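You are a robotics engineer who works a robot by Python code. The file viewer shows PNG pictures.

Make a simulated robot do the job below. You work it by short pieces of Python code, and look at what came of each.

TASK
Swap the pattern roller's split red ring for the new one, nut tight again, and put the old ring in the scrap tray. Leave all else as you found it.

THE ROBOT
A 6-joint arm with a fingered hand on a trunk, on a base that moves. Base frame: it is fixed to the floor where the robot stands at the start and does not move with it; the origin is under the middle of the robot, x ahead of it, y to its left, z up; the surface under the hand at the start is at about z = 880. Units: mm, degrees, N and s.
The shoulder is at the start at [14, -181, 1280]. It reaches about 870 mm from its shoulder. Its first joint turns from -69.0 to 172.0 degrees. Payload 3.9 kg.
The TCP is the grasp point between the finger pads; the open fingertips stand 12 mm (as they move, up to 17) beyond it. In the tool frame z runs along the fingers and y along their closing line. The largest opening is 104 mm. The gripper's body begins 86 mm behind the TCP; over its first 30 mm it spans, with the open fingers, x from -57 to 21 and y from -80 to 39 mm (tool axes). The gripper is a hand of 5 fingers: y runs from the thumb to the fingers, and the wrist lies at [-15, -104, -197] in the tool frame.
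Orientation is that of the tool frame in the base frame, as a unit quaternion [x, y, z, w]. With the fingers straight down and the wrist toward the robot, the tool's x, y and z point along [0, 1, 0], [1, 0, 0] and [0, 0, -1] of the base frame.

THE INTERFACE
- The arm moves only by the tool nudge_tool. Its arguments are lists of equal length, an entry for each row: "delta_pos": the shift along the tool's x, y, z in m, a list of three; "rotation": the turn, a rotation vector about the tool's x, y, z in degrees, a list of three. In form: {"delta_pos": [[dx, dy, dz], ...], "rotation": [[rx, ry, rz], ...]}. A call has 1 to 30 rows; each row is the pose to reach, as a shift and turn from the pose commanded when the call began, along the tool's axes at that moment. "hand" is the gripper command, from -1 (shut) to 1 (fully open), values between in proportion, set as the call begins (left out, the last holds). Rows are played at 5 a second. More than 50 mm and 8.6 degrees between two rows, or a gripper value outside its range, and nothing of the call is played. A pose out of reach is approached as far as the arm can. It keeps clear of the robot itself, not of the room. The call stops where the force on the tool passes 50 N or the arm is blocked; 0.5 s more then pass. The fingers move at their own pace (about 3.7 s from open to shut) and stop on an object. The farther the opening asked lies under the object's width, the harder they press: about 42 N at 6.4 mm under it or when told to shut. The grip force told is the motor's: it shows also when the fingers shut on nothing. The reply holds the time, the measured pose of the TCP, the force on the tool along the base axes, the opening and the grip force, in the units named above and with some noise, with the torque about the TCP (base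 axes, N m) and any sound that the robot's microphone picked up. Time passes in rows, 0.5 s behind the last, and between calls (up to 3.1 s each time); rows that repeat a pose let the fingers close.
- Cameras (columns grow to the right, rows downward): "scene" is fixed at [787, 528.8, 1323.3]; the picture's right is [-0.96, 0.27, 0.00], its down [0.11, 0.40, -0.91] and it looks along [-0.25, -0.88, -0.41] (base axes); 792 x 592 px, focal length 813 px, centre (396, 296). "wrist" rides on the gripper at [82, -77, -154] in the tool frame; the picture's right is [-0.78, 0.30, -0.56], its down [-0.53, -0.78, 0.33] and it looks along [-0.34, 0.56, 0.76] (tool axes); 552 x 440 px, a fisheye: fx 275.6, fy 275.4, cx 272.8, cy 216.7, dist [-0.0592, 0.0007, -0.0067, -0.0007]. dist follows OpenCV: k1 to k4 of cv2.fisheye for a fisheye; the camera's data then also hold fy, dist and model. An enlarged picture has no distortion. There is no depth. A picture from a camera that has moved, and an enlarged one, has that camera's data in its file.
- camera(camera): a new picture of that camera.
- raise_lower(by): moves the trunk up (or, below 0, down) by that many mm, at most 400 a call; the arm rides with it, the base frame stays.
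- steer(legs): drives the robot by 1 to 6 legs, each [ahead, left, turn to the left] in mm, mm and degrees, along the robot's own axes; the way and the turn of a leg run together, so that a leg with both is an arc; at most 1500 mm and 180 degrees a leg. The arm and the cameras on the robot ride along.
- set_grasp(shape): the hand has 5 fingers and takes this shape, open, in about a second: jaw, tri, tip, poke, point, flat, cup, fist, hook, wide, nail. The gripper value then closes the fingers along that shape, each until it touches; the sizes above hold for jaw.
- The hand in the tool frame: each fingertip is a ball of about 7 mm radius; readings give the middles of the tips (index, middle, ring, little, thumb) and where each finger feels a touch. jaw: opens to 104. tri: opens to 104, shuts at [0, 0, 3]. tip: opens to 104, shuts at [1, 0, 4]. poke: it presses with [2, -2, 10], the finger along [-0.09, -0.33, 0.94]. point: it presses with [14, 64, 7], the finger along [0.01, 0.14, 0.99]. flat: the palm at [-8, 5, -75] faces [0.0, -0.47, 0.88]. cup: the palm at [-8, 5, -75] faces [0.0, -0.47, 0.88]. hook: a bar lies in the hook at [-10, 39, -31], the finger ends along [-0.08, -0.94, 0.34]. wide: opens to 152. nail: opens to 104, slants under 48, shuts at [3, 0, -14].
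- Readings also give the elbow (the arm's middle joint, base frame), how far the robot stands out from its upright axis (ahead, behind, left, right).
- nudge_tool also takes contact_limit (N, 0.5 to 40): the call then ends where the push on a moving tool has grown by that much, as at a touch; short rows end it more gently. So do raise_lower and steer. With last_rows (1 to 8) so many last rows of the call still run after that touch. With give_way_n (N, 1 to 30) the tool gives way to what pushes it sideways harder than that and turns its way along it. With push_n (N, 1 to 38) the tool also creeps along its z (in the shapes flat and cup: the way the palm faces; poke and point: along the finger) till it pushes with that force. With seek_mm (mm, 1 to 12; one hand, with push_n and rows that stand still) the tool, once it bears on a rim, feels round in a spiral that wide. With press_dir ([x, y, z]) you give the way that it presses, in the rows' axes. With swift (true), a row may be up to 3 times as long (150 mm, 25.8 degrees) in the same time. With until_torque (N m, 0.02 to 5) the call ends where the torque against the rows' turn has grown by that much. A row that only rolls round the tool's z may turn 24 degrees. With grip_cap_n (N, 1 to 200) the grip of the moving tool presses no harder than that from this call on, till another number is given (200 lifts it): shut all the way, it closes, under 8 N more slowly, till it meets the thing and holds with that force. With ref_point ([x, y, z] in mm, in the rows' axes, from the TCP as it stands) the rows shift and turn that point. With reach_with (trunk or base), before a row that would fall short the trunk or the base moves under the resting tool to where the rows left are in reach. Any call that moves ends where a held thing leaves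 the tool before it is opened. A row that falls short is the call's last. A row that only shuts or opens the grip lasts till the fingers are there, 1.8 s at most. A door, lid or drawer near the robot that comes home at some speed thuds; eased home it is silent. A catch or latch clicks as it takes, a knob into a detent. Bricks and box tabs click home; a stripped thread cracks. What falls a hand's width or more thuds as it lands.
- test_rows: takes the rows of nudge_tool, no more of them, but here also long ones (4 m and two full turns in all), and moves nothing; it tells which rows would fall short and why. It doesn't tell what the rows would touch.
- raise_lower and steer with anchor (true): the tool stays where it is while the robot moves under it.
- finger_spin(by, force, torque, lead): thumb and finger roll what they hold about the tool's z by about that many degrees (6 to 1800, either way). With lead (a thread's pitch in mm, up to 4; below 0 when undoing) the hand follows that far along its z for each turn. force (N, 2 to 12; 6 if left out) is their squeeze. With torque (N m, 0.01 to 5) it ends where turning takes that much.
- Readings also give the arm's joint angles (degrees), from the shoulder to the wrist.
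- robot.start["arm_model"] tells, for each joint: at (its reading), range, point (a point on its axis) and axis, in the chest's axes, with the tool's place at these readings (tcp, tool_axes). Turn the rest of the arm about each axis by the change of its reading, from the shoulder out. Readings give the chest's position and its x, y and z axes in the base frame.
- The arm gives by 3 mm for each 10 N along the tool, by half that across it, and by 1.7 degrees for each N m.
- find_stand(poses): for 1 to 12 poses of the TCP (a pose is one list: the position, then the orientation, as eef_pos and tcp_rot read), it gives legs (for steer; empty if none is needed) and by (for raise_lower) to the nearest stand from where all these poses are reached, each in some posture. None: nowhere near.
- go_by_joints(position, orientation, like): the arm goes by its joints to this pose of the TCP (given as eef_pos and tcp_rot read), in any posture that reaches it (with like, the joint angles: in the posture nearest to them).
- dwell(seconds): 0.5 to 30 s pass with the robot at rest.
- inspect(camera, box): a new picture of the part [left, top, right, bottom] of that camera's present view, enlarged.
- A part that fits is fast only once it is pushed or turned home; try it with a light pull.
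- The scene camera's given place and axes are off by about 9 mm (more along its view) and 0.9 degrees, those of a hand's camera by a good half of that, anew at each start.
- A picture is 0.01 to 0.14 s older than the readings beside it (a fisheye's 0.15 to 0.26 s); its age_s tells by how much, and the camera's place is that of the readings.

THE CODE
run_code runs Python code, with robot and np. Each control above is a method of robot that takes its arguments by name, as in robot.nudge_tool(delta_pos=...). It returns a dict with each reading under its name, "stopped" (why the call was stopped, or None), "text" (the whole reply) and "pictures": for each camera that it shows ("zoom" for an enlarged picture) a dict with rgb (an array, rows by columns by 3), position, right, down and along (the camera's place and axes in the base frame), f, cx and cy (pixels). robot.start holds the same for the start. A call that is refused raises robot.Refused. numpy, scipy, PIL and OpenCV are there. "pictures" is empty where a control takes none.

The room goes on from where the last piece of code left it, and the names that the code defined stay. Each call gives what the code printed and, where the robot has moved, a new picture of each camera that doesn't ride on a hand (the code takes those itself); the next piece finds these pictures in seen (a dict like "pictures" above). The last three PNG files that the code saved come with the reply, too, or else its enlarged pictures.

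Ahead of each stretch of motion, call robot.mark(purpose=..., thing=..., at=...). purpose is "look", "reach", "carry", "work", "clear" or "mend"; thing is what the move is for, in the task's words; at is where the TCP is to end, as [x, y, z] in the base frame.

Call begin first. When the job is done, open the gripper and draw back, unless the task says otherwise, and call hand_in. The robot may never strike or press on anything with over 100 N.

Request:
begin()

```text
The code runs in /workdir/runs/start0.
clock: 0.0
eef_pos: [504.5, -52.4, 1087.6]
tcp_rot: [0.707, 0.708, -0.001, 0.002]
wrist_force: [0.0, -1.3, 0.4]
wrist_torque: [-0.02, 0.04, -0.02]
gripper_width: 104.0
grasp_force: 0.1
shape: jaw
fingertips: [[5.8, 57.7, 3.5], [-11.4, 59.5, 3.0], [-28.2, 58.6, -0.3], [-43.9, 57.0, -18.9], [0.2, -59.1, 2.0]]
joint angles: [35.4, -14.6, 0.0, 117.1, 163.7, 113.5, 172.4]
elbow: [222.4, -98.6, 1035.0]
trunk travel left (down, up): [-382.0, 75.0]
robot x, y, heading: [2.6, -1.2, -0.1]
stands out: [581.0, 288.0, 284.0, 284.0]
chest position: [-24.0, -0.3, 1277.5]
chest axes: [[0.9999, 0.0, -0.0172], [0.0, 1.0, 0.0013], [0.0172, -0.0013, 0.9999]]
at 0 s; pictures: scene
```

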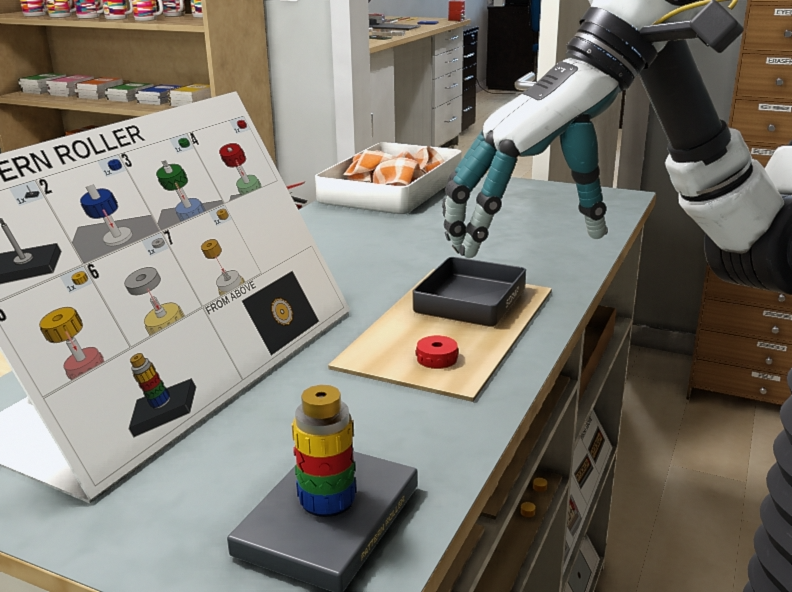

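```python
from PIL import Image
print(robot.start.keys())
print(robot.start['arm_model'])
def save(p,name): Image.fromarray(p['rgb']).save(name)
r=robot.inspect(camera='scene',box=[220,360,440,592]); save(r['pictures']['zoom'],'a.png'); print({k:v for k,v in r['pictures']['zoom'].items() if k!='rgb'}, r['pictures']['zoom']['rgb'].shape)
r=robot.inspect(camera='scene',box=[0,80,360,500]); save(r['pictures']['zoom'],'b.png')
r=robot.camera(camera='wrist'); save(r['pictures']['wrist'],'c.png'); print({k:v for k,v in r['pictures']['wrist'].items() if k!='rgb'})
```

```text
dict_keys(['stopped', 'text', 'clock', 'eef_pos', 'tcp_rot', 'wrist_force', 'wrist_torque', 'gripper_width', 'grasp_force', 'shape', 'fingertips', 'joint angles', 'elbow', 'trunk travel left (down, up)', 'robot x, y, heading', 'stands out', 'chest position', 'chest axes', 'pictures', 'arm_model'])
{'at': [35.43, -14.59, 0.0, 117.07, 163.74, 113.54, 172.39], 'range': [[-66.0, 170.0], [-23.0, 147.0], [0.0, 0.0], [2.0, 144.0], [-164.0, 164.0], [-115.0, 115.0], [-172.0, 172.0]], 'point': [[38.5, -110.0, 1.2], [38.5, -179.7, 1.3], [94.3, -154.8, -77.0], [248.8, -96.6, -242.2], [320.3, -100.9, -170.3], [423.4, -63.1, 14.7], [457.3, -63.4, -28.6]], 'axis': [[0.0, -1.0, 0.0013], [-0.8141, -0.0007, -0.5807], [0.0, 0.0, 0.0], [0.1463, -0.968, -0.2038], [0.4692, -0.1135, 0.8758], [0.1034, 0.9919, 0.0732], [0.6167, -0.0062, -0.7872]], 'slides': [False, False, False, False, False, False, False], 'tcp': [531.5, -49.7, -180.7], 'tool_axes': [[-0.0009, 1.0, -0.0086], [0.9998, 0.0011, 0.0188], [0.0188, -0.0086, -0.9998]]}
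{'position': array([ 787. ,  528.8, 1323.3]), 'right': array([-0.9625,  0.2713,  0.    ]), 'down': array([ 0.1119,  0.3969, -0.911 ]), 'along': array([-0.2472, -0.8768, -0.4124]), 'f': 2075.2, 'cx': 564.4, 'cy': -163.3, 'age_s': 0.111} (592, 792, 3)
{'position': array([ 427.7,   29.8, 1241.7]), 'right': array([ 0.2983, -0.773 ,  0.5598]), 'down': array([-0.7761, -0.5378, -0.3291]), 'along': array([ 0.5556, -0.3363, -0.7605]), 'f': 275.6, 'cx': 272.8, 'cy': 216.7, 'fy': 275.4, 'dist': array([-0.0592,  0.0007, -0.0067, -0.0007]), 'model': 'fisheye', 'age_s': 0.226}
at 0 s; pictures: a.png, b.png, c.png
```

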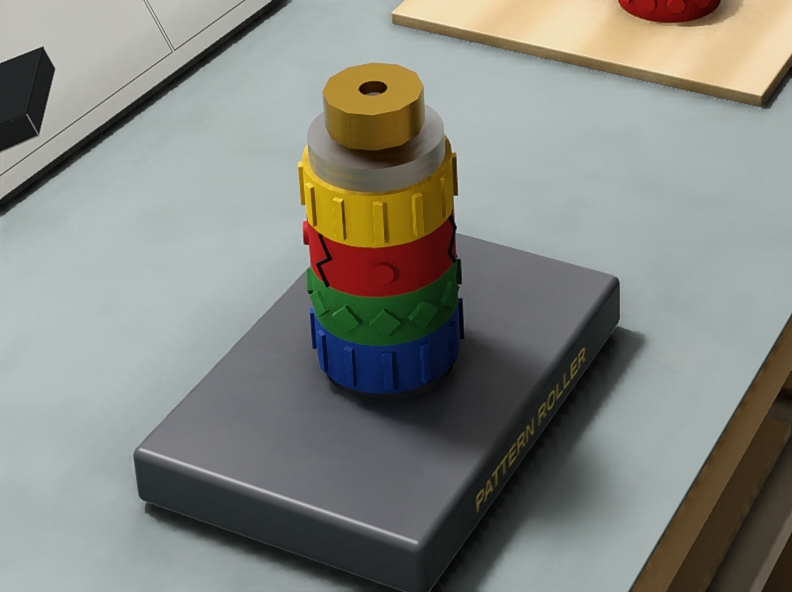

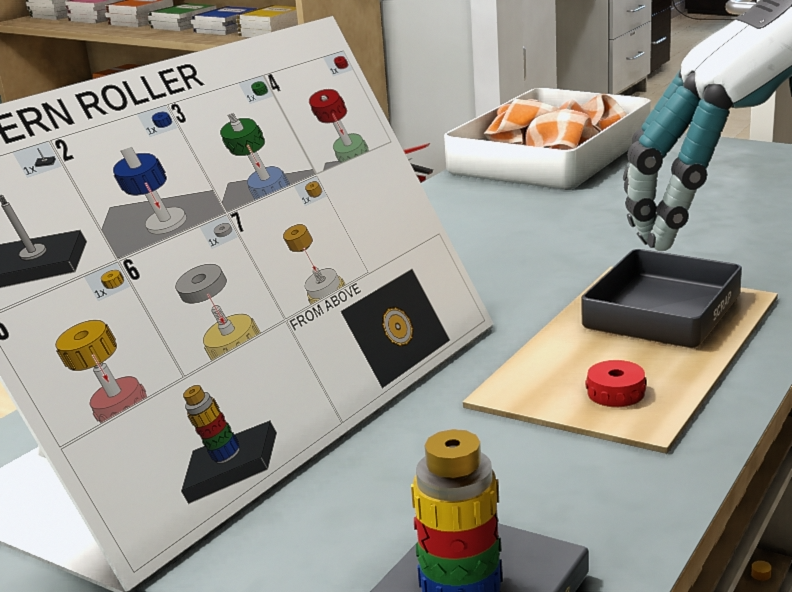

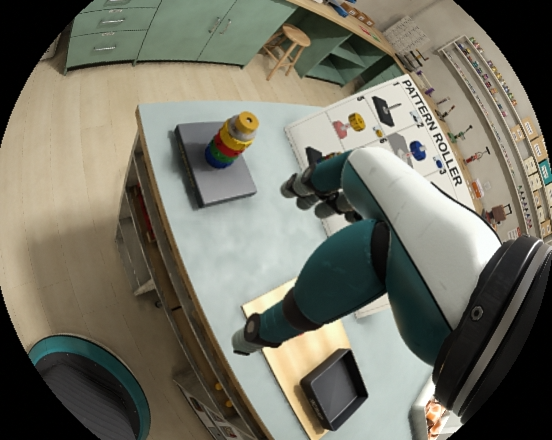

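```python
P={}
def insp(cam,box,name):
    r=robot.inspect(camera=cam,box=box); p=r['pictures']['zoom']; save(p,name+'.png'); P[name]=p
    print(name,{k:(np.round(v,4).tolist() if not isinstance(v,str) else v) for k,v in p.items() if k!='rgb'}, p['rgb'].shape); return p
insp('scene',[0,140,140,300],'p1'); insp('scene',[120,200,270,350],'p2'); insp('scene',[110,340,230,440],'p3')
```

```text
p1 {'position': [787.0, 528.8, 1323.3], 'right': [-0.9625, 0.2713, 0.0], 'down': [0.1119, 0.3969, -0.911], 'along': [-0.2472, -0.8768, -0.4124], 'f': 3009.0, 'cx': 1465.2, 'cy': 577.2, 'age_s': 0.111} (592, 792, 3)
p2 {'position': [787.0, 528.8, 1323.3], 'right': [-0.9625, 0.2713, 0.0], 'down': [0.1119, 0.3969, -0.911], 'along': [-0.2472, -0.8768, -0.4124], 'f': 3209.6, 'cx': 1189.3, 'cy': 378.9, 'age_s': 0.111} (592, 792, 3)
p3 {'position': [787.0, 528.8, 1323.3], 'right': [-0.9625, 0.2713, 0.0], 'down': [0.1119, 0.3969, -0.911], 'along': [-0.2472, -0.8768, -0.4124], 'f': 4814.5, 'cx': 1733.9, 'cy': -260.5, 'age_s': 0.111} (592, 792, 3)
at 0 s; pictures: p1.png, p2.png, p3.png
```

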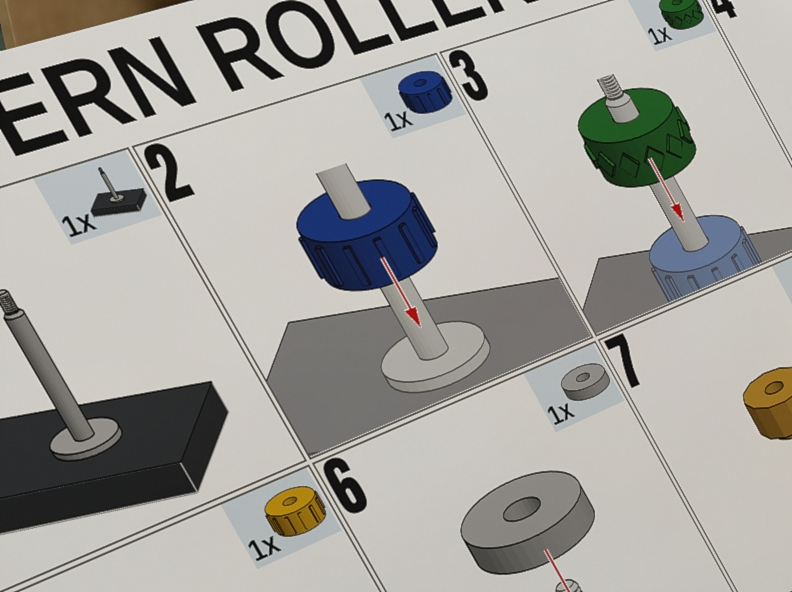

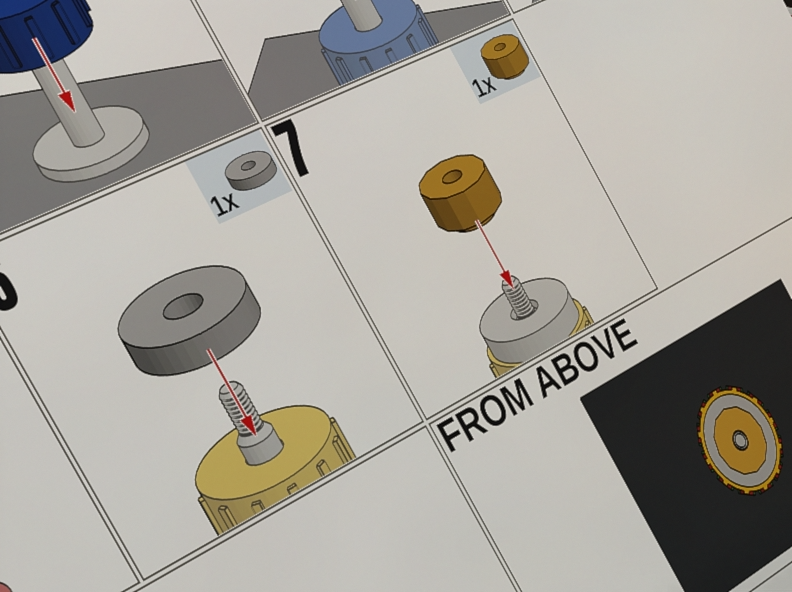

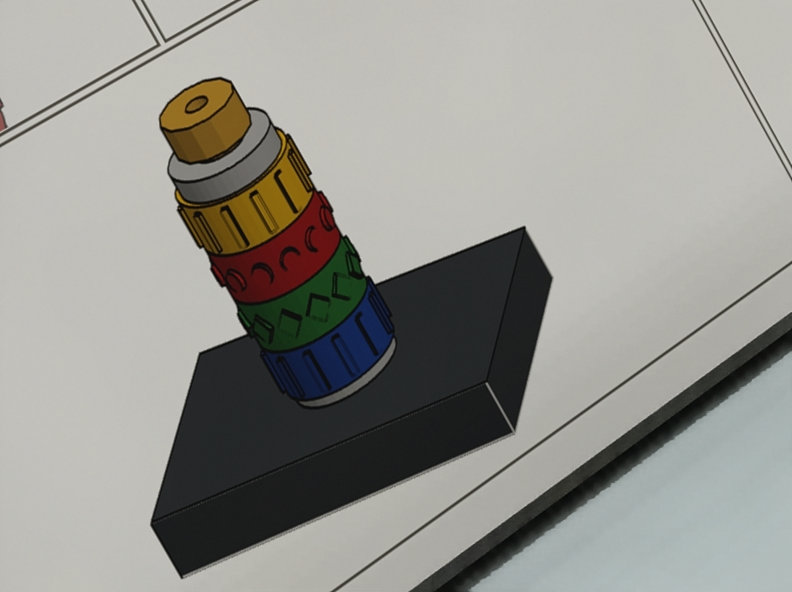

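```python
insp('scene',[255,375,395,525],'s_stack'); insp('scene',[380,300,510,400],'s_new'); insp('wrist',[170,95,290,215],'w_stack')
```

```text
s_stack {'position': [787.0, 528.8, 1323.3], 'right': [-0.9625, 0.2713, 0.0], 'down': [0.1119, 0.3969, -0.911], 'along': [-0.2472, -0.8768, -0.4124], 'f': 3209.6, 'cx': 676.2, 'cy': -311.8, 'age_s': 0.111} (592, 792, 3)
s_new {'position': [787.0, 528.8, 1323.3], 'right': [-0.9625, 0.2713, 0.0], 'down': [0.1119, 0.3969, -0.911], 'along': [-0.2472, -0.8768, -0.4124], 'f': 4814.5, 'cx': 105.9, 'cy': -23.7, 'age_s': 0.111} (592, 792, 3)
w_stack {'position': [427.7, 29.8, 1241.7], 'right': [0.2983, -0.773, 0.5598], 'down': [-0.7761, -0.5378, -0.3291], 'along': [0.5556, -0.3363, -0.7605], 'f': 1090.4, 'cx': 474.5, 'cy': 558.6, 'age_s': 0.226} (552, 552, 3)
at 0 s; pictures: s_stack.png, s_new.png, w_stack.png
```

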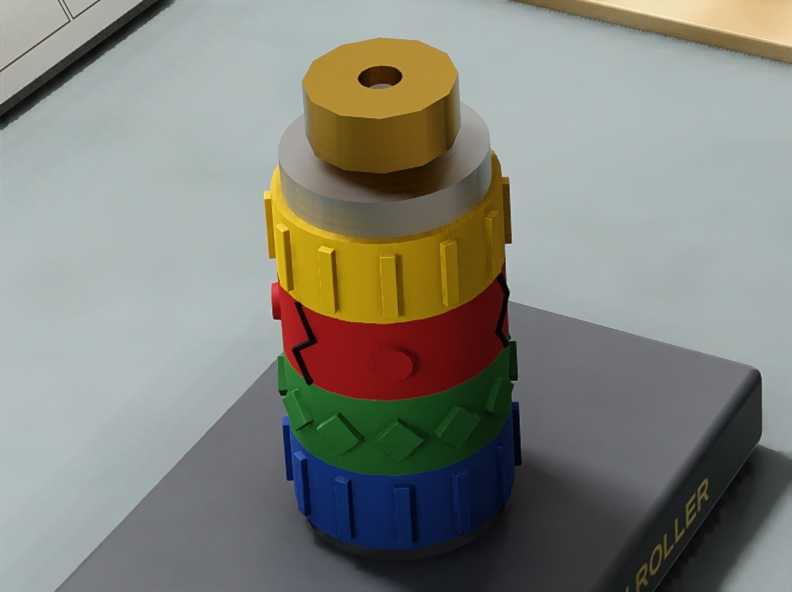

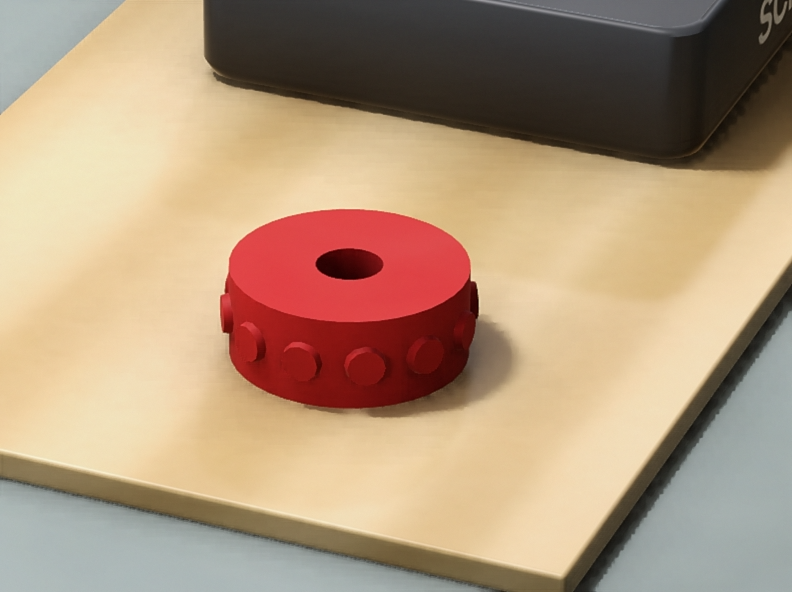

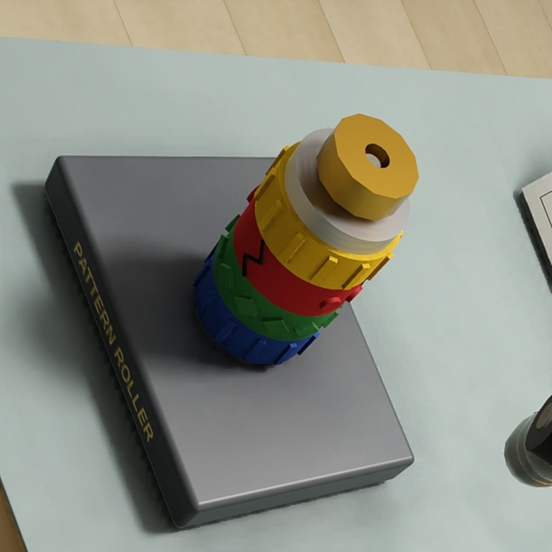

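```python
import cv2
from scipy.spatial.transform import Rotation as Rot
def ray(p,u,v):
    if p.get('model')=='fisheye':
        K=np.array([[p['f'],0,p['cx']],[0,p['fy'],p['cy']],[0,0,1]])
        x,y=cv2.fisheye.undistortPoints(np.array([[[u,v]]],float),K,np.array(p['dist'],float))[0,0]
    else: x,y=(u-p['cx'])/p['f'],(v-p['cy'])/p['f']
    d=x*np.array(p['right'])+y*np.array(p['down'])+np.array(p['along']); return np.array(p['position'],float),d/np.linalg.norm(d)
def tri(*rays):
    A=np.zeros((3,3));b=np.zeros(3)
    for o,d in rays:
        M=np.eye(3)-np.outer(d,d);A+=M;b+=M@o
    x=np.linalg.solve(A,b)
    return x,[float(np.linalg.norm(np.cross(x-o,d))) for o,d in rays]
def onz(p,u,v,z):
    o,d=ray(p,u,v); return o+d*(z-o[2])/d[2]
def proj(p,X):
    d=np.array(X,float)-p['position']; c=np.array([d@p['right'],d@p['down'],d@p['along']])
    if p.get('model')=='fisheye':
        r=np.hypot(c[0],c[1]); th=np.arctan2(r,c[2]); k=p['dist']; t=th*(1+k[0]*th**2+k[1]*th**4+k[2]*th**6+k[3]*th**8)
        return np.array([p['cx']+p['f']*t*c[0]/r,p['cy']+p['fy']*t*c[1]/r])
    return np.array([p['cx']+p['f']*c[0]/c[2],p['cy']+p['f']*c[1]/c[2]])
np.set_printoptions(precision=2,suppress=True)
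print('nut top',tri(ray(P['s_stack'],381,77),ray(P['w_stack'],377,156)))
S0=robot.camera(camera='scene')['pictures']['scene']; W0=robot.camera(camera='wrist')['pictures']['wrist']
print('base corner',tri(ray(S0,417,468),ray(P['w_stack'],194,508)))
print('base corner',tri(ray(S0,342,572),ray(P['w_stack'],57,158)))
print('new ring top',onz(P['s_new'],350,264,902))
insp('wrist',[230,260,400,440],'w_tray'); insp('scene',[420,130,630,280],'s_hand'); insp('wrist',[220,140,370,370],'w_hand')
```

```text
nut top (array([ 700.46,    8.3 , 1007.68]), [3.1459258937199266, 3.1459258937198613])
base corner (array([618.12, -10.95, 909.54]), [2.0108182460699915, 2.0108182460702415])
base corner (array([705.67,  91.97, 911.46]), [2.7920256391657015, 2.7920256391655847])
new ring top [ 525.91 -228.65  902.  ]
w_tray {'position': [427.7, 29.8, 1241.7], 'right': [0.2983, -0.773, 0.5598], 'down': [-0.7761, -0.5378, -0.3291], 'along': [0.5556, -0.3363, -0.7605], 'f': 464.4, 'cx': 148.8, 'cy': -74.6, 'age_s': 0.226} (552, 552, 3)
s_hand {'position': [787.0, 528.8, 1323.3], 'right': [-0.9625, 0.2713, 0.0], 'down': [0.1119, 0.3969, -0.911], 'along': [-0.2472, -0.8768, -0.4124], 'f': 3067.1, 'cx': -90.5, 'cy': 639.2, 'age_s': 0.111} (592, 792, 3)
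w_hand {'position': [427.7, 29.8, 1241.7], 'right': [0.2983, -0.773, 0.5598], 'down': [-0.7761, -0.5378, -0.3291], 'along': [0.5556, -0.3363, -0.7605], 'f': 561.5, 'cx': 217.6, 'cy': 170.0, 'age_s': 0.226} (552, 552, 3)
at 0 s; pictures: w_tray.png, s_hand.png, w_hand.png
```

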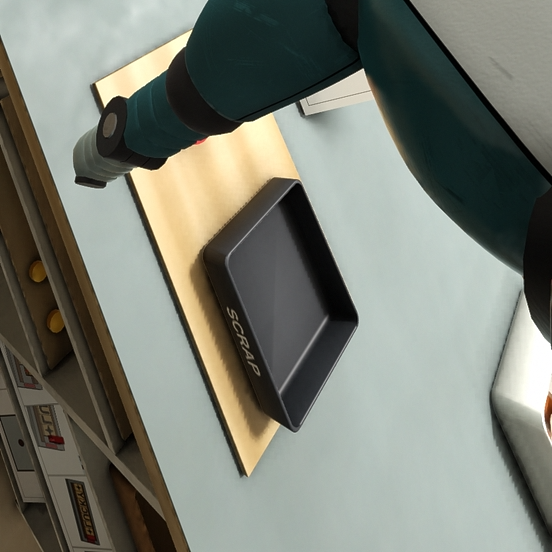

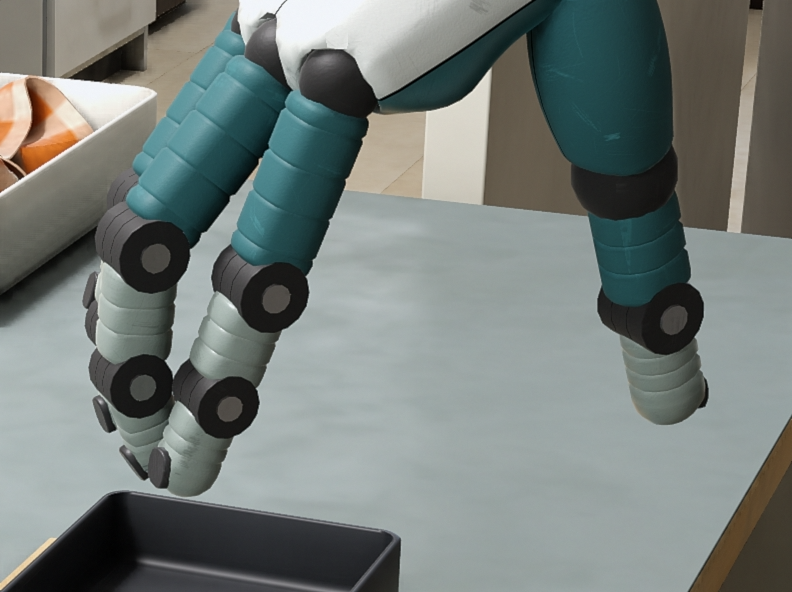

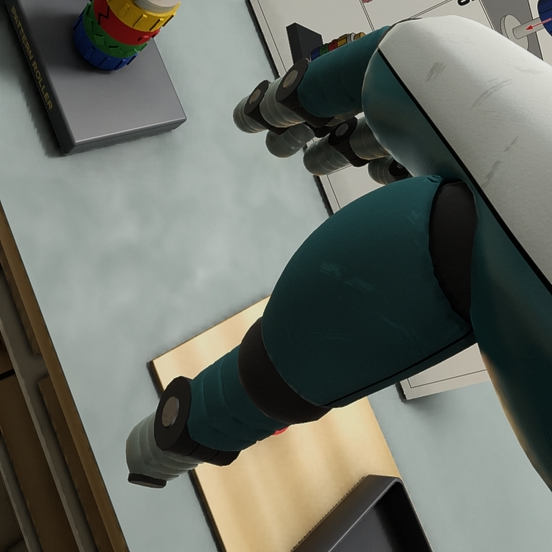

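```python
st=robot.start
def tips(r):
    R=Rot.from_quat(r['tcp_rot']); return np.array(r['eef_pos'])+R.apply(np.array(r['fingertips']))
T=tips(st)
for t in T: print(t, proj(P['s_hand'],t), proj(P['w_hand'],t))
print('board corner near', tri(ray(P['s_new'],565,578),ray(P['w_tray'],94,83)))
print('board corner far', tri(ray(S0,551,288),ray(P['w_tray'],247,475)))
print('tray', tri(ray(S0,495,301),ray(P['w_tray'],226,262)), tri(ray(S0,526,267),ray(P['w_tray'],295,431)), tri(ray(S0,450,257),ray(P['w_tray'],358,321)),tri(ray(S0,413,289),ray(P['w_tray'],299,180)))
for n,(u,v) in dict(b1=(329,365),b2=(474,398),b3=(551,288),pl1=(90,500),pl2=(349,315),t1=(655,193),t2=(425,588),t3=(0,552),base1=(230,555),base2=(417,487),dish=(405,213)).items(): print(n,onz(S0,u,v,882))
for n,(u,v) in dict(base1=(229,537),base2=(417,468),b3=(342,572)).items(): print(n,onz(S0,u,v,904))
print('plan top right',tri(ray(S0,238,92),ray(W0,500,240)))
Image.fromarray(W0['rgb']).resize((1104,880),Image.LANCZOS).save('a.png')
Image.fromarray(S0['rgb']).resize((1584,1184),Image.LANCZOS).save('b.png')
```

```text
[ 562.2   -46.53 1084.16] [190.23 473.21] [245.48 140.72]
[ 564.02  -63.73 1084.73] [154.97 444.2 ] [279.78 160.48]
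[ 563.14  -80.52 1088.1 ] [133.57 404.13] [314.85 181.67]
[ 561.54  -96.14 1106.77] [119.57 302.8 ] [375.65 191.16]
[ 445.4   -52.29 1085.52] [668.01 407.67] [150.41 464.05]
board corner near (array([ 521.99, -127.89,  893.23]), [1.4456653389058474, 1.4456653389059548])
board corner far (array([ 326.64, -354.44,  893.19]), [0.37987589677602995, 0.37987589677586026])
tray (array([ 442.75, -266.81,  927.69]), [0.3920544705132482, 0.3920544705134873]) (array([ 361.68, -362.01,  924.34]), [0.41329931487770544, 0.41329931487785027]) (array([ 439.09, -437.79,  918.07]), [0.844035514169152, 0.8440355141689526]) (array([ 521.84, -337.89,  923.39]), [1.085191299534736, 1.0851912995348347])
b1 [ 644.24 -251.15  882.  ]
b2 [ 514.27 -142.39  882.  ]
b3 [ 314.75 -378.    882.  ]
pl1 [885.47 -76.66 882.  ]
pl2 [ 594.72 -369.92  882.  ]
t1 [ -56.72 -720.2   882.  ]
t2 [642.97  96.36 882.  ]
t3 [949.01 -29.15 882.  ]
base1 [777.51  22.63 882.  ]
base2 [613.84 -18.35 882.  ]
dish [ 415.   -734.33  882.  ]
base1 [776.92  28.05 904.  ]
base2 [614.87 -15.79 904.  ]
b3 [702.55  87.09 904.  ]
plan top right (array([ 704.71, -410.9 , 1175.14]), [19.55336412774632, 19.55336412774661])
at 0 s; pictures: a.png, b.png
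```

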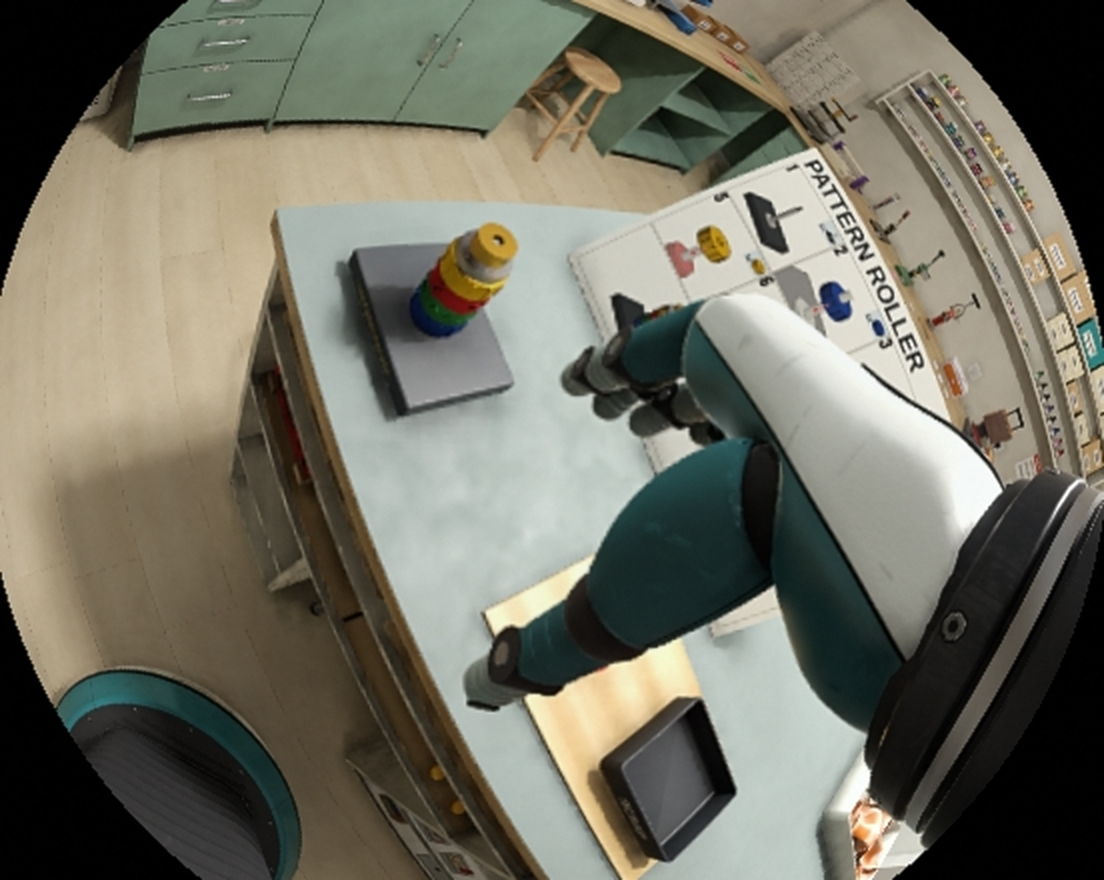

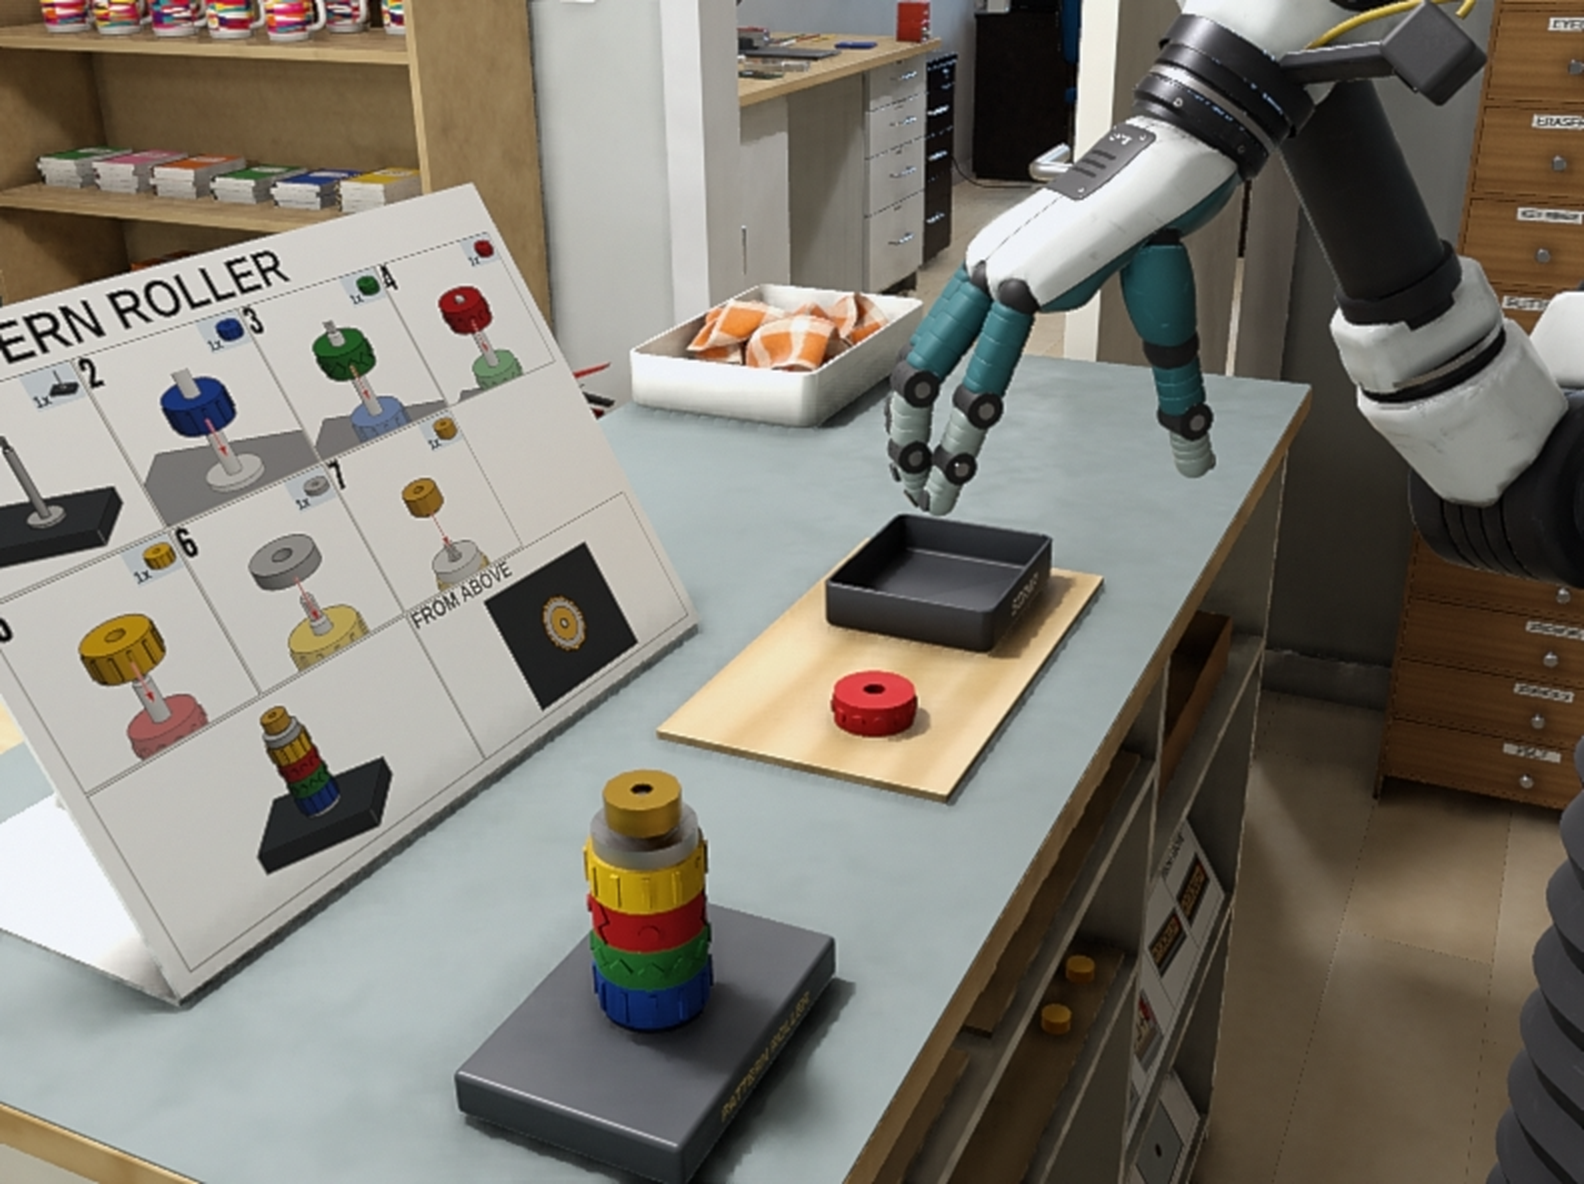

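```python
from scipy.optimize import least_squares
M=st['arm_model']; AT=np.array(M['at']); RNG=np.array(M['range'])
def fk(q,r=st,pts=False):
    p=np.array(M['tcp'],float); Rm=np.array(M['tool_axes']).T
    J=[np.array(x,float) for x in M['point']]
    for i in range(6,-1,-1):
        a=np.array(M['axis'][i]); 
        if np.linalg.norm(a)<.5: continue
        Q=Rot.from_rotvec(a/np.linalg.norm(a)*np.radians(q[i]-AT[i])).as_matrix(); c=np.array(M['point'][i])
        p=c+Q@(p-c); Rm=Q@Rm
        for k in range(i+1,7): J[k]=c+Q@(J[k]-c)
    C=np.array(r['chest axes']).T; c0=np.array(r['chest position'])
    if pts: return [c0+C@j for j in J]
    return c0+C@p, C@Rm
R0=np.array([[0,1,0],[1,0,0],[0,0,-1.]]).T
def Ryaw(y): return Rot.from_euler('z',y,degrees=True).as_matrix()@R0
idx=[0,1,3,4,5,6]
def ik(p,Rm,q0,r=st,bound=True):
    def f(x):
        q=np.zeros(7);q[idx]=x; a,b=fk(q,r)
        return np.r_[a-p,200*Rot.from_matrix(b@Rm.T).as_rotvec()]
    x0=np.array(q0,float)[idx]
    if bound: s=least_squares(f,np.clip(x0,RNG[idx,0]+.01,RNG[idx,1]-.01),bounds=(RNG[idx,0],RNG[idx,1]))
    else: s=least_squares(f,x0)
    q=np.zeros(7);q[idx]=s.x; return q,np.linalg.norm(s.fun)
for name,p in dict(nut=[700,8,1000],high=[700,8,1040],red=[700,8,957],park=[620,-110,895],new=[533,-215,905],tray=[441,-352,915]).items():
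    for yaw in [-60,-40,-20,0,15,30,45,60]:
        q,e=ik(np.array(p,float),Ryaw(yaw),AT,bound=False)
        ok=np.all(q>=RNG[:,0]-1e-6)&np.all(q<=RNG[:,1]+1e-6)
        print(name,yaw,np.round(q),round(e,1),ok)
insp('scene',[135,280,185,325],'p1'); insp('scene',[200,235,250,295],'p2'); insp('scene',[0,210,65,290],'p3')
```

```text
nut -60 [ 77. -19.   0.  18. 140.  82. 258.] 25.0 False
nut -40 [ 77. -18.   0.  18. 145.  74. 240.] 3.1 False
nut -20 [ 63. -15.   0.  44. 154.  75. 211.] 0.0 False
nut 0 [ 60. -12.   0.  48. 169.  71. 188.] 0.0 False
nut 15 [ 61.  -9.   0.  45. 181.  69. 171.] 0.0 False
nut 30 [ 65.  -6.   0.  36. 193.  66. 153.] 0.0 False
nut 45 [ 74.  -4.   0.  15. 205.  61. 132.] 0.0 False
nut 60 [ 78.  -3.   0.   4. 214.  61. 112.] 13.8 False
high -60 [ 81. -19.   0.  18. 141.  86. 256.] 22.5 False
high -40 [ 81. -18.   0.  17. 146.  78. 238.] 0.6 False
high -20 [ 66. -16.   0.  47. 154.  80. 209.] 0.0 False
high 0 [ 63. -12.   0.  50. 169.  76. 188.] 0.0 False
high 15 [ 64.  -9.   0.  47. 181.  74. 172.] 0.0 False
high 30 [ 67.  -6.   0.  39. 193.  71. 155.] 0.0 False
high 45 [ 74.  -4.   0.  22. 204.  68. 135.] 0.0 False
high 60 [ 82.  -3.   0.   5. 213.  65. 115.] 11.1 False
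red -60 [ 73. -19.   0.  18. 139.  78. 260.] 29.6 False
red -40 [ 73. -17.   0.  18. 143.  70. 242.] 7.7 False
red -20 [ 62. -15.   0.  38. 153.  69. 214.] 0.0 False
red 0 [ 58. -11.   0.  44. 168.  65. 189.] 0.0 False
red 15 [ 59.  -8.   0.  40. 181.  62. 171.] 0.0 False
red 30 [ 64.  -6.   0.  30. 194.  59. 151.] 0.0 False
red 45 [ 74.  -4.   0.   6. 208.  52. 127.] 3.6 False
red 60 [ 74.  -3.   0.   4. 215.  57. 110.] 18.7 False
park -60 [ 43. -12.   0.  66. 138.  91. 240.] 0.0 False
park -40 [ 37.  -9.   0.  75. 148.  83. 219.] 0.0 False
park -20 [ 34.  -4.   0.  79. 163.  77. 200.] 0.0 False
park 0 [ 34.   1.   0.  77. 181.  73. 180.] 0.0 False
park 15 [ 35.   4.   0.  72. 194.  71. 164.] 0.0 False
park 30 [ 38.   6.   0.  65. 205.  71. 146.] 0.0 False
park 45 [ 42.   8.   0.  56. 214.  74. 129.] 0.0 False
park 60 [ 48.   8.   0.  45. 220.  77. 111.] 0.0 False
new -60 [ 26.   1.   0.  98. 149. 101. 228.] 0.0 False
new -40 [ 22.   7.   0. 102. 164.  93. 214.] 0.0 False
new -20 [ 20.  14.   0. 101. 182.  86. 200.] 0.0 False
new 0 [ 20.  20.   0.  97. 200.  79. 183.] 0.0 False
new 15 [ 22.  23.   0.  92. 212.  76. 167.] 0.0 False
new 30 [ 24.  24.   0.  85. 223.  77. 149.] 0.0 False
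new 45 [ 27.  24.   0.  78. 230.  81. 131.] 0.0 False
new 60 [ 32.  23.   0.  70. 234.  87. 115.] 0.0 False
tray -60 [ 12.  35.   0. 112. 183. 104. 240.] 0.0 False
tray -40 [  8.  44.   0. 112. 198.  89. 230.] 0.0 False
tray -20 [  4.  53.   0. 109. 213.  73. 216.] 0.0 False
tray 0 [-53. 130.   0.  95. 273.  -1. 217.] 19.5 False
tray 15 [  1.  57.   0.  97. 244.  58. 169.] 0.0 False
tray 30 [  4.  55.   0.  90. 255.  62. 146.] 0.0 False
tray 45 [  9.  51.   0.  83. 260.  71. 126.] 0.0 False
tray 60 [ 16.  48.   0.  76. 261.  83. 109.] 0.0 False
p1 {'position': [787.0, 528.8, 1323.3], 'right': [-0.9625, 0.2713, 0.0], 'down': [0.1119, 0.3969, -0.911], 'along': [-0.2472, -0.8768, -0.4124], 'f': 10698.8, 'cx': 3500.7, 'cy': 210.5, 'age_s': 0.111} (592, 792, 3)
p2 {'position': [787.0, 528.8, 1323.3], 'right': [-0.9625, 0.2713, 0.0], 'down': [0.1119, 0.3969, -0.911], 'along': [-0.2472, -0.8768, -0.4124], 'f': 8024.1, 'cx': 2083.2, 'cy': 601.9, 'age_s': 0.111} (592, 792, 3)
p3 {'position': [787.0, 528.8, 1323.3], 'right': [-0.9625, 0.2713, 0.0], 'down': [0.1119, 0.3969, -0.911], 'along': [-0.2472, -0.8768, -0.4124], 'f': 6018.1, 'cx': 2930.4, 'cy': 636.4, 'age_s': 0.111} (592, 792, 3)
at 0 s; pictures: p1.png, p2.png, p3.png
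```

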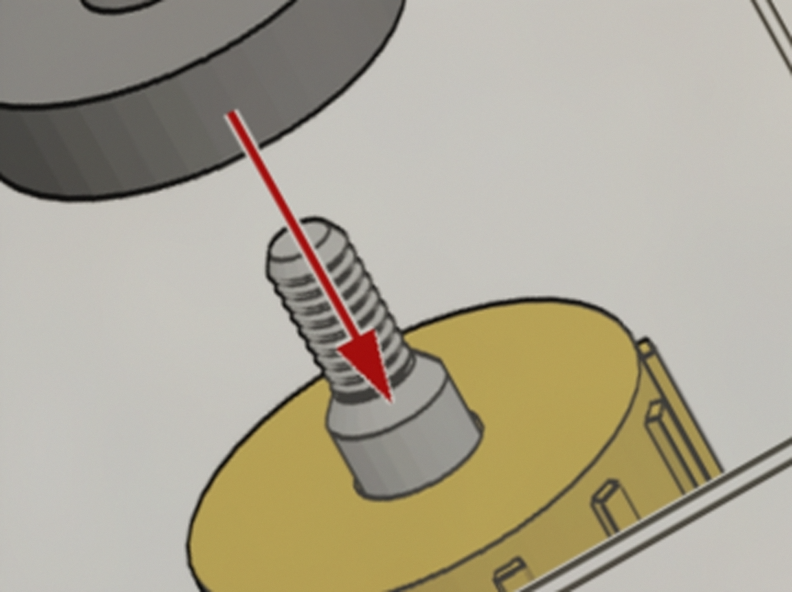

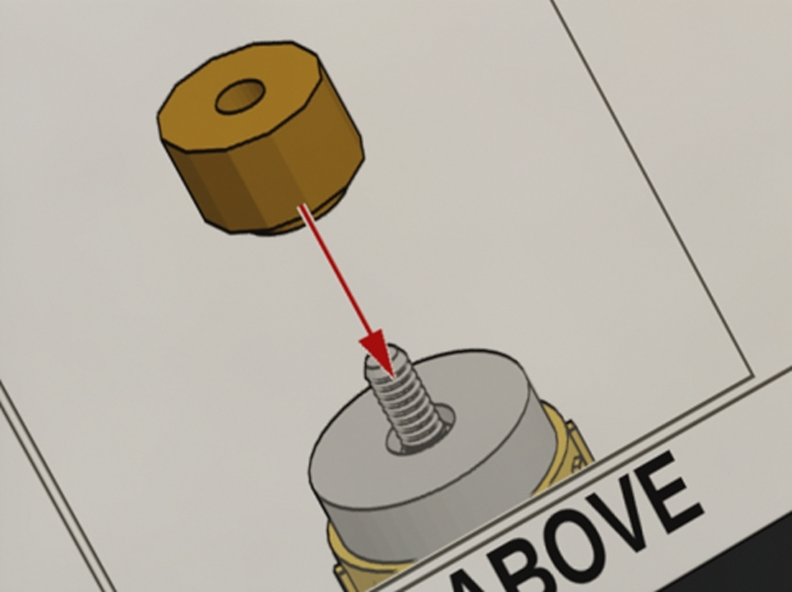

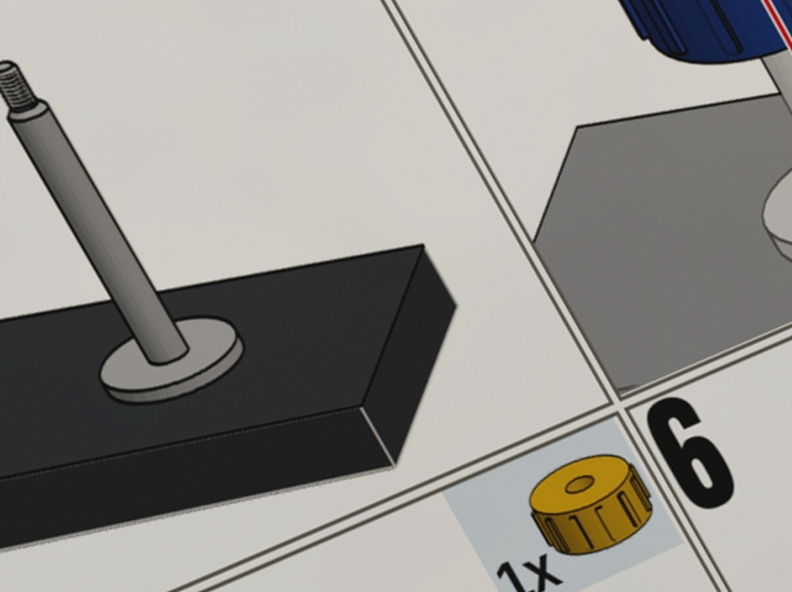

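```python
QF=np.array([50,0,0,70,-10,-80,0.])
for name,p in dict(nut=[700,8,1000],high=[700,8,1060],red=[700,8,957],park=[620,-110,895],new=[533,-215,905],tray=[441,-352,915]).items():
    for yaw in [-60,-45,-30,-15,0,15,30]:
        q,e=ik(np.array(p,float),Ryaw(yaw),QF,bound=False)
        ok=np.all(q>=RNG[:,0]-1e-6)&np.all(q<=RNG[:,1]+1e-6)
        print(name,yaw,np.round(q),round(e,1),ok, np.round(fk(q,pts=True)[3]))
def quat(Rm): return Rot.from_matrix(Rm).as_quat()
for yaw in [-30,-15,0,15]:
    poses=[list(map(float,p))+quat(Ryaw(yaw)).tolist() for p in [[700,8,1000],[700,8,1060],[700,8,957],[620,-110,895],[533,-215,905],[441,-352,915]]]
    print(yaw,robot.find_stand(poses=poses)['text'])
print(robot.test_rows(delta_pos=[[0.06,0.195,0.04]],rotation=[[0,0,0]])['text'])
```

```text
nut -60 [ 77. -27.   0.   3. -44. -75.  95.] 30.3 False [ 308.  -29. 1238.]
nut -45 [ 77. -26.   0.   3. -44. -69.  82.] 13.3 False [ 310.  -32. 1238.]
nut -30 [ 73. -26.   0.  13. -40. -67.  63.] 0.0 False [ 307.  -37. 1213.]
nut -15 [ 64. -25.   0.  32. -34. -67.  40.] 0.0 False [ 295.  -41. 1168.]
nut 0 [ 61. -23.   0.  39. -23. -66.  20.] 0.0 False [ 293.  -49. 1153.]
nut 15 [ 61. -21.   0.  42. -11. -67.   1.] 0.0 True [ 298.  -62. 1151.]
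nut 30 [ 64. -18.   0.  40.   2. -68. -16.] 0.0 True [ 309.  -77. 1162.]
high -60 [ 83. -28.   0.   3. -41. -80.  92.] 26.9 False [ 309.  -26. 1268.]
high -45 [ 83. -27.   0.   3. -40. -74.  78.] 9.9 False [ 311.  -30. 1268.]
high -30 [ 75. -26.   0.  21. -38. -75.  57.] 0.0 False [ 308.  -33. 1223.]
high -15 [ 68. -25.   0.  36. -32. -74.  36.] 0.0 False [ 301.  -37. 1188.]
high 0 [ 65. -24.   0.  43. -22. -74.  18.] 0.0 False [ 301.  -46. 1175.]
high 15 [ 66. -21.   0.  45. -10. -74.   1.] 0.0 True [ 306.  -59. 1173.]
high 30 [ 68. -18.   0.  43.   2. -76. -15.] 0.0 True [ 315.  -75. 1184.]
red -60 [ 73. -27.   0.   2. -47. -71.  98.] 35.1 False [ 306.  -32. 1217.]
red -45 [ 73. -26.   0.   2. -46. -65.  85.] 18.2 False [ 307.  -35. 1216.]
red -30 [ 73. -25.   0.   3. -43. -59.  69.] 3.4 False [ 310.  -41. 1216.]
red -15 [ 63. -24.   0.  25. -36. -60.  43.] 0.0 False [ 295.  -45. 1162.]
red 0 [ 60. -23.   0.  34. -24. -60.  22.] 0.0 True [ 291.  -52. 1144.]
red 15 [ 60. -20.   0.  37. -11. -61.   1.] 0.0 True [ 295.  -65. 1142.]
red 30 [ 63. -18.   0.  34.   2. -62. -17.] 0.0 True [ 307.  -80. 1156.]
park -60 [ 45. -21.   0.  46. -51. -82.  77.] 0.0 True [ 251.  -62. 1077.]
park -45 [ 40. -21.   0.  56. -47. -76.  59.] 0.0 True [ 232.  -63. 1055.]
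park -30 [ 36. -20.   0.  64. -40. -72.  40.] 0.0 True [ 219.  -68. 1041.]
park -15 [ 35. -18.   0.  70. -29. -70.  22.] 0.0 True [ 214.  -78. 1032.]
park 0 [ 34. -15.   0.  73. -16. -70.   5.] 0.0 True [ 215.  -94. 1027.]
park 15 [ 35. -12.   0.  75.  -3. -73. -12.] 0.0 True [ 222. -113. 1027.]
park 30 [ 38.  -8.   0.  73.  10. -77. -26.] 0.0 True [ 234. -133. 1033.]
new -60 [ 27. -15.   0.  83. -46. -89.  57.] 0.0 True [ 180.  -97. 1002.]
new -45 [ 24. -13.   0.  89. -39. -84.  41.] 0.0 True [ 166. -104.  992.]
new -30 [ 21. -11.   0.  95. -28. -82.  26.] 0.0 True [ 157. -118.  984.]
new -15 [ 20.  -7.   0.  99. -16. -82.  12.] 0.0 True [ 152. -140.  978.]
new 0 [ 20.  -2.   0. 101.  -2. -83.  -0.] 0.0 True [ 152. -167.  976.]
new 15 [ 21.   3.   0. 101.  12. -85. -12.] 0.0 True [ 156. -197.  978.]
new 30 [ 23.   8.   0.  99.  25. -88. -24.] 0.0 True [ 165. -224.  985.]
tray -60 [ 13.   8.   0. 107. -24. -98.  52.] 0.0 True [ 110. -225.  963.]
tray -45 [  9.  13.   0. 112. -13. -94.  42.] 0.0 True [  89. -252.  962.]
tray -30 [  5.  19.   0. 116.  -0. -89.  34.] 0.0 True [  68. -290.  969.]
tray -15 [  2.  28.   0. 118.  14. -83.  26.] 0.0 True [  51. -335.  986.]
tray 0 [ -0.  37.   0. 118.  29. -76.  17.] 0.0 True [  39. -379. 1013.]
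tray 15 [ -1.  44.   0. 116.  44. -70.   4.] 0.0 True [  38. -410. 1039.]
tray 30 [-51. 115.   0. 107.  23.   2.  68.] 13.5 True [ 141. -481. 1341.]
-30 legs: [[150.0, 225.0, 0.0], [0.0, 0.0, -15.0]]
by: 0.0
-15 legs: [[150.0, 300.0, 0.0], [0.0, 0.0, -15.0]]
by: 0.0
0 legs: [[150.0, 300.0, 0.0], [0.0, 0.0, -15.0]]
by: -100.0
15 legs: [[150.0, 225.0, 0.0], [0.0, 0.0, -15.0]]
by: 0.0
would fall short: row 1 (row 1: joint 4, 6 at its end (1 is at the shoulder); short by 189.0 mm and 1.0 degrees; no clear posture reaches the last pose from here; it does with the base 0.0 mm ahead and 100.0 to the left; it does with the tool turned by [15.0, 0.0, 0.0] degrees about the base axes; with reach_with the robot looks for a place from which the rows are in reach)
fingertips at the last pose, as now bent (base frame): [[757.0, 15.0, 1046.0], [758.0, -2.0, 1045.0], [758.0, -19.0, 1049.0], [756.0, -34.0, 1068.0], [640.0, 9.0, 1047.0]]
at 0 s; pictures: scene
```

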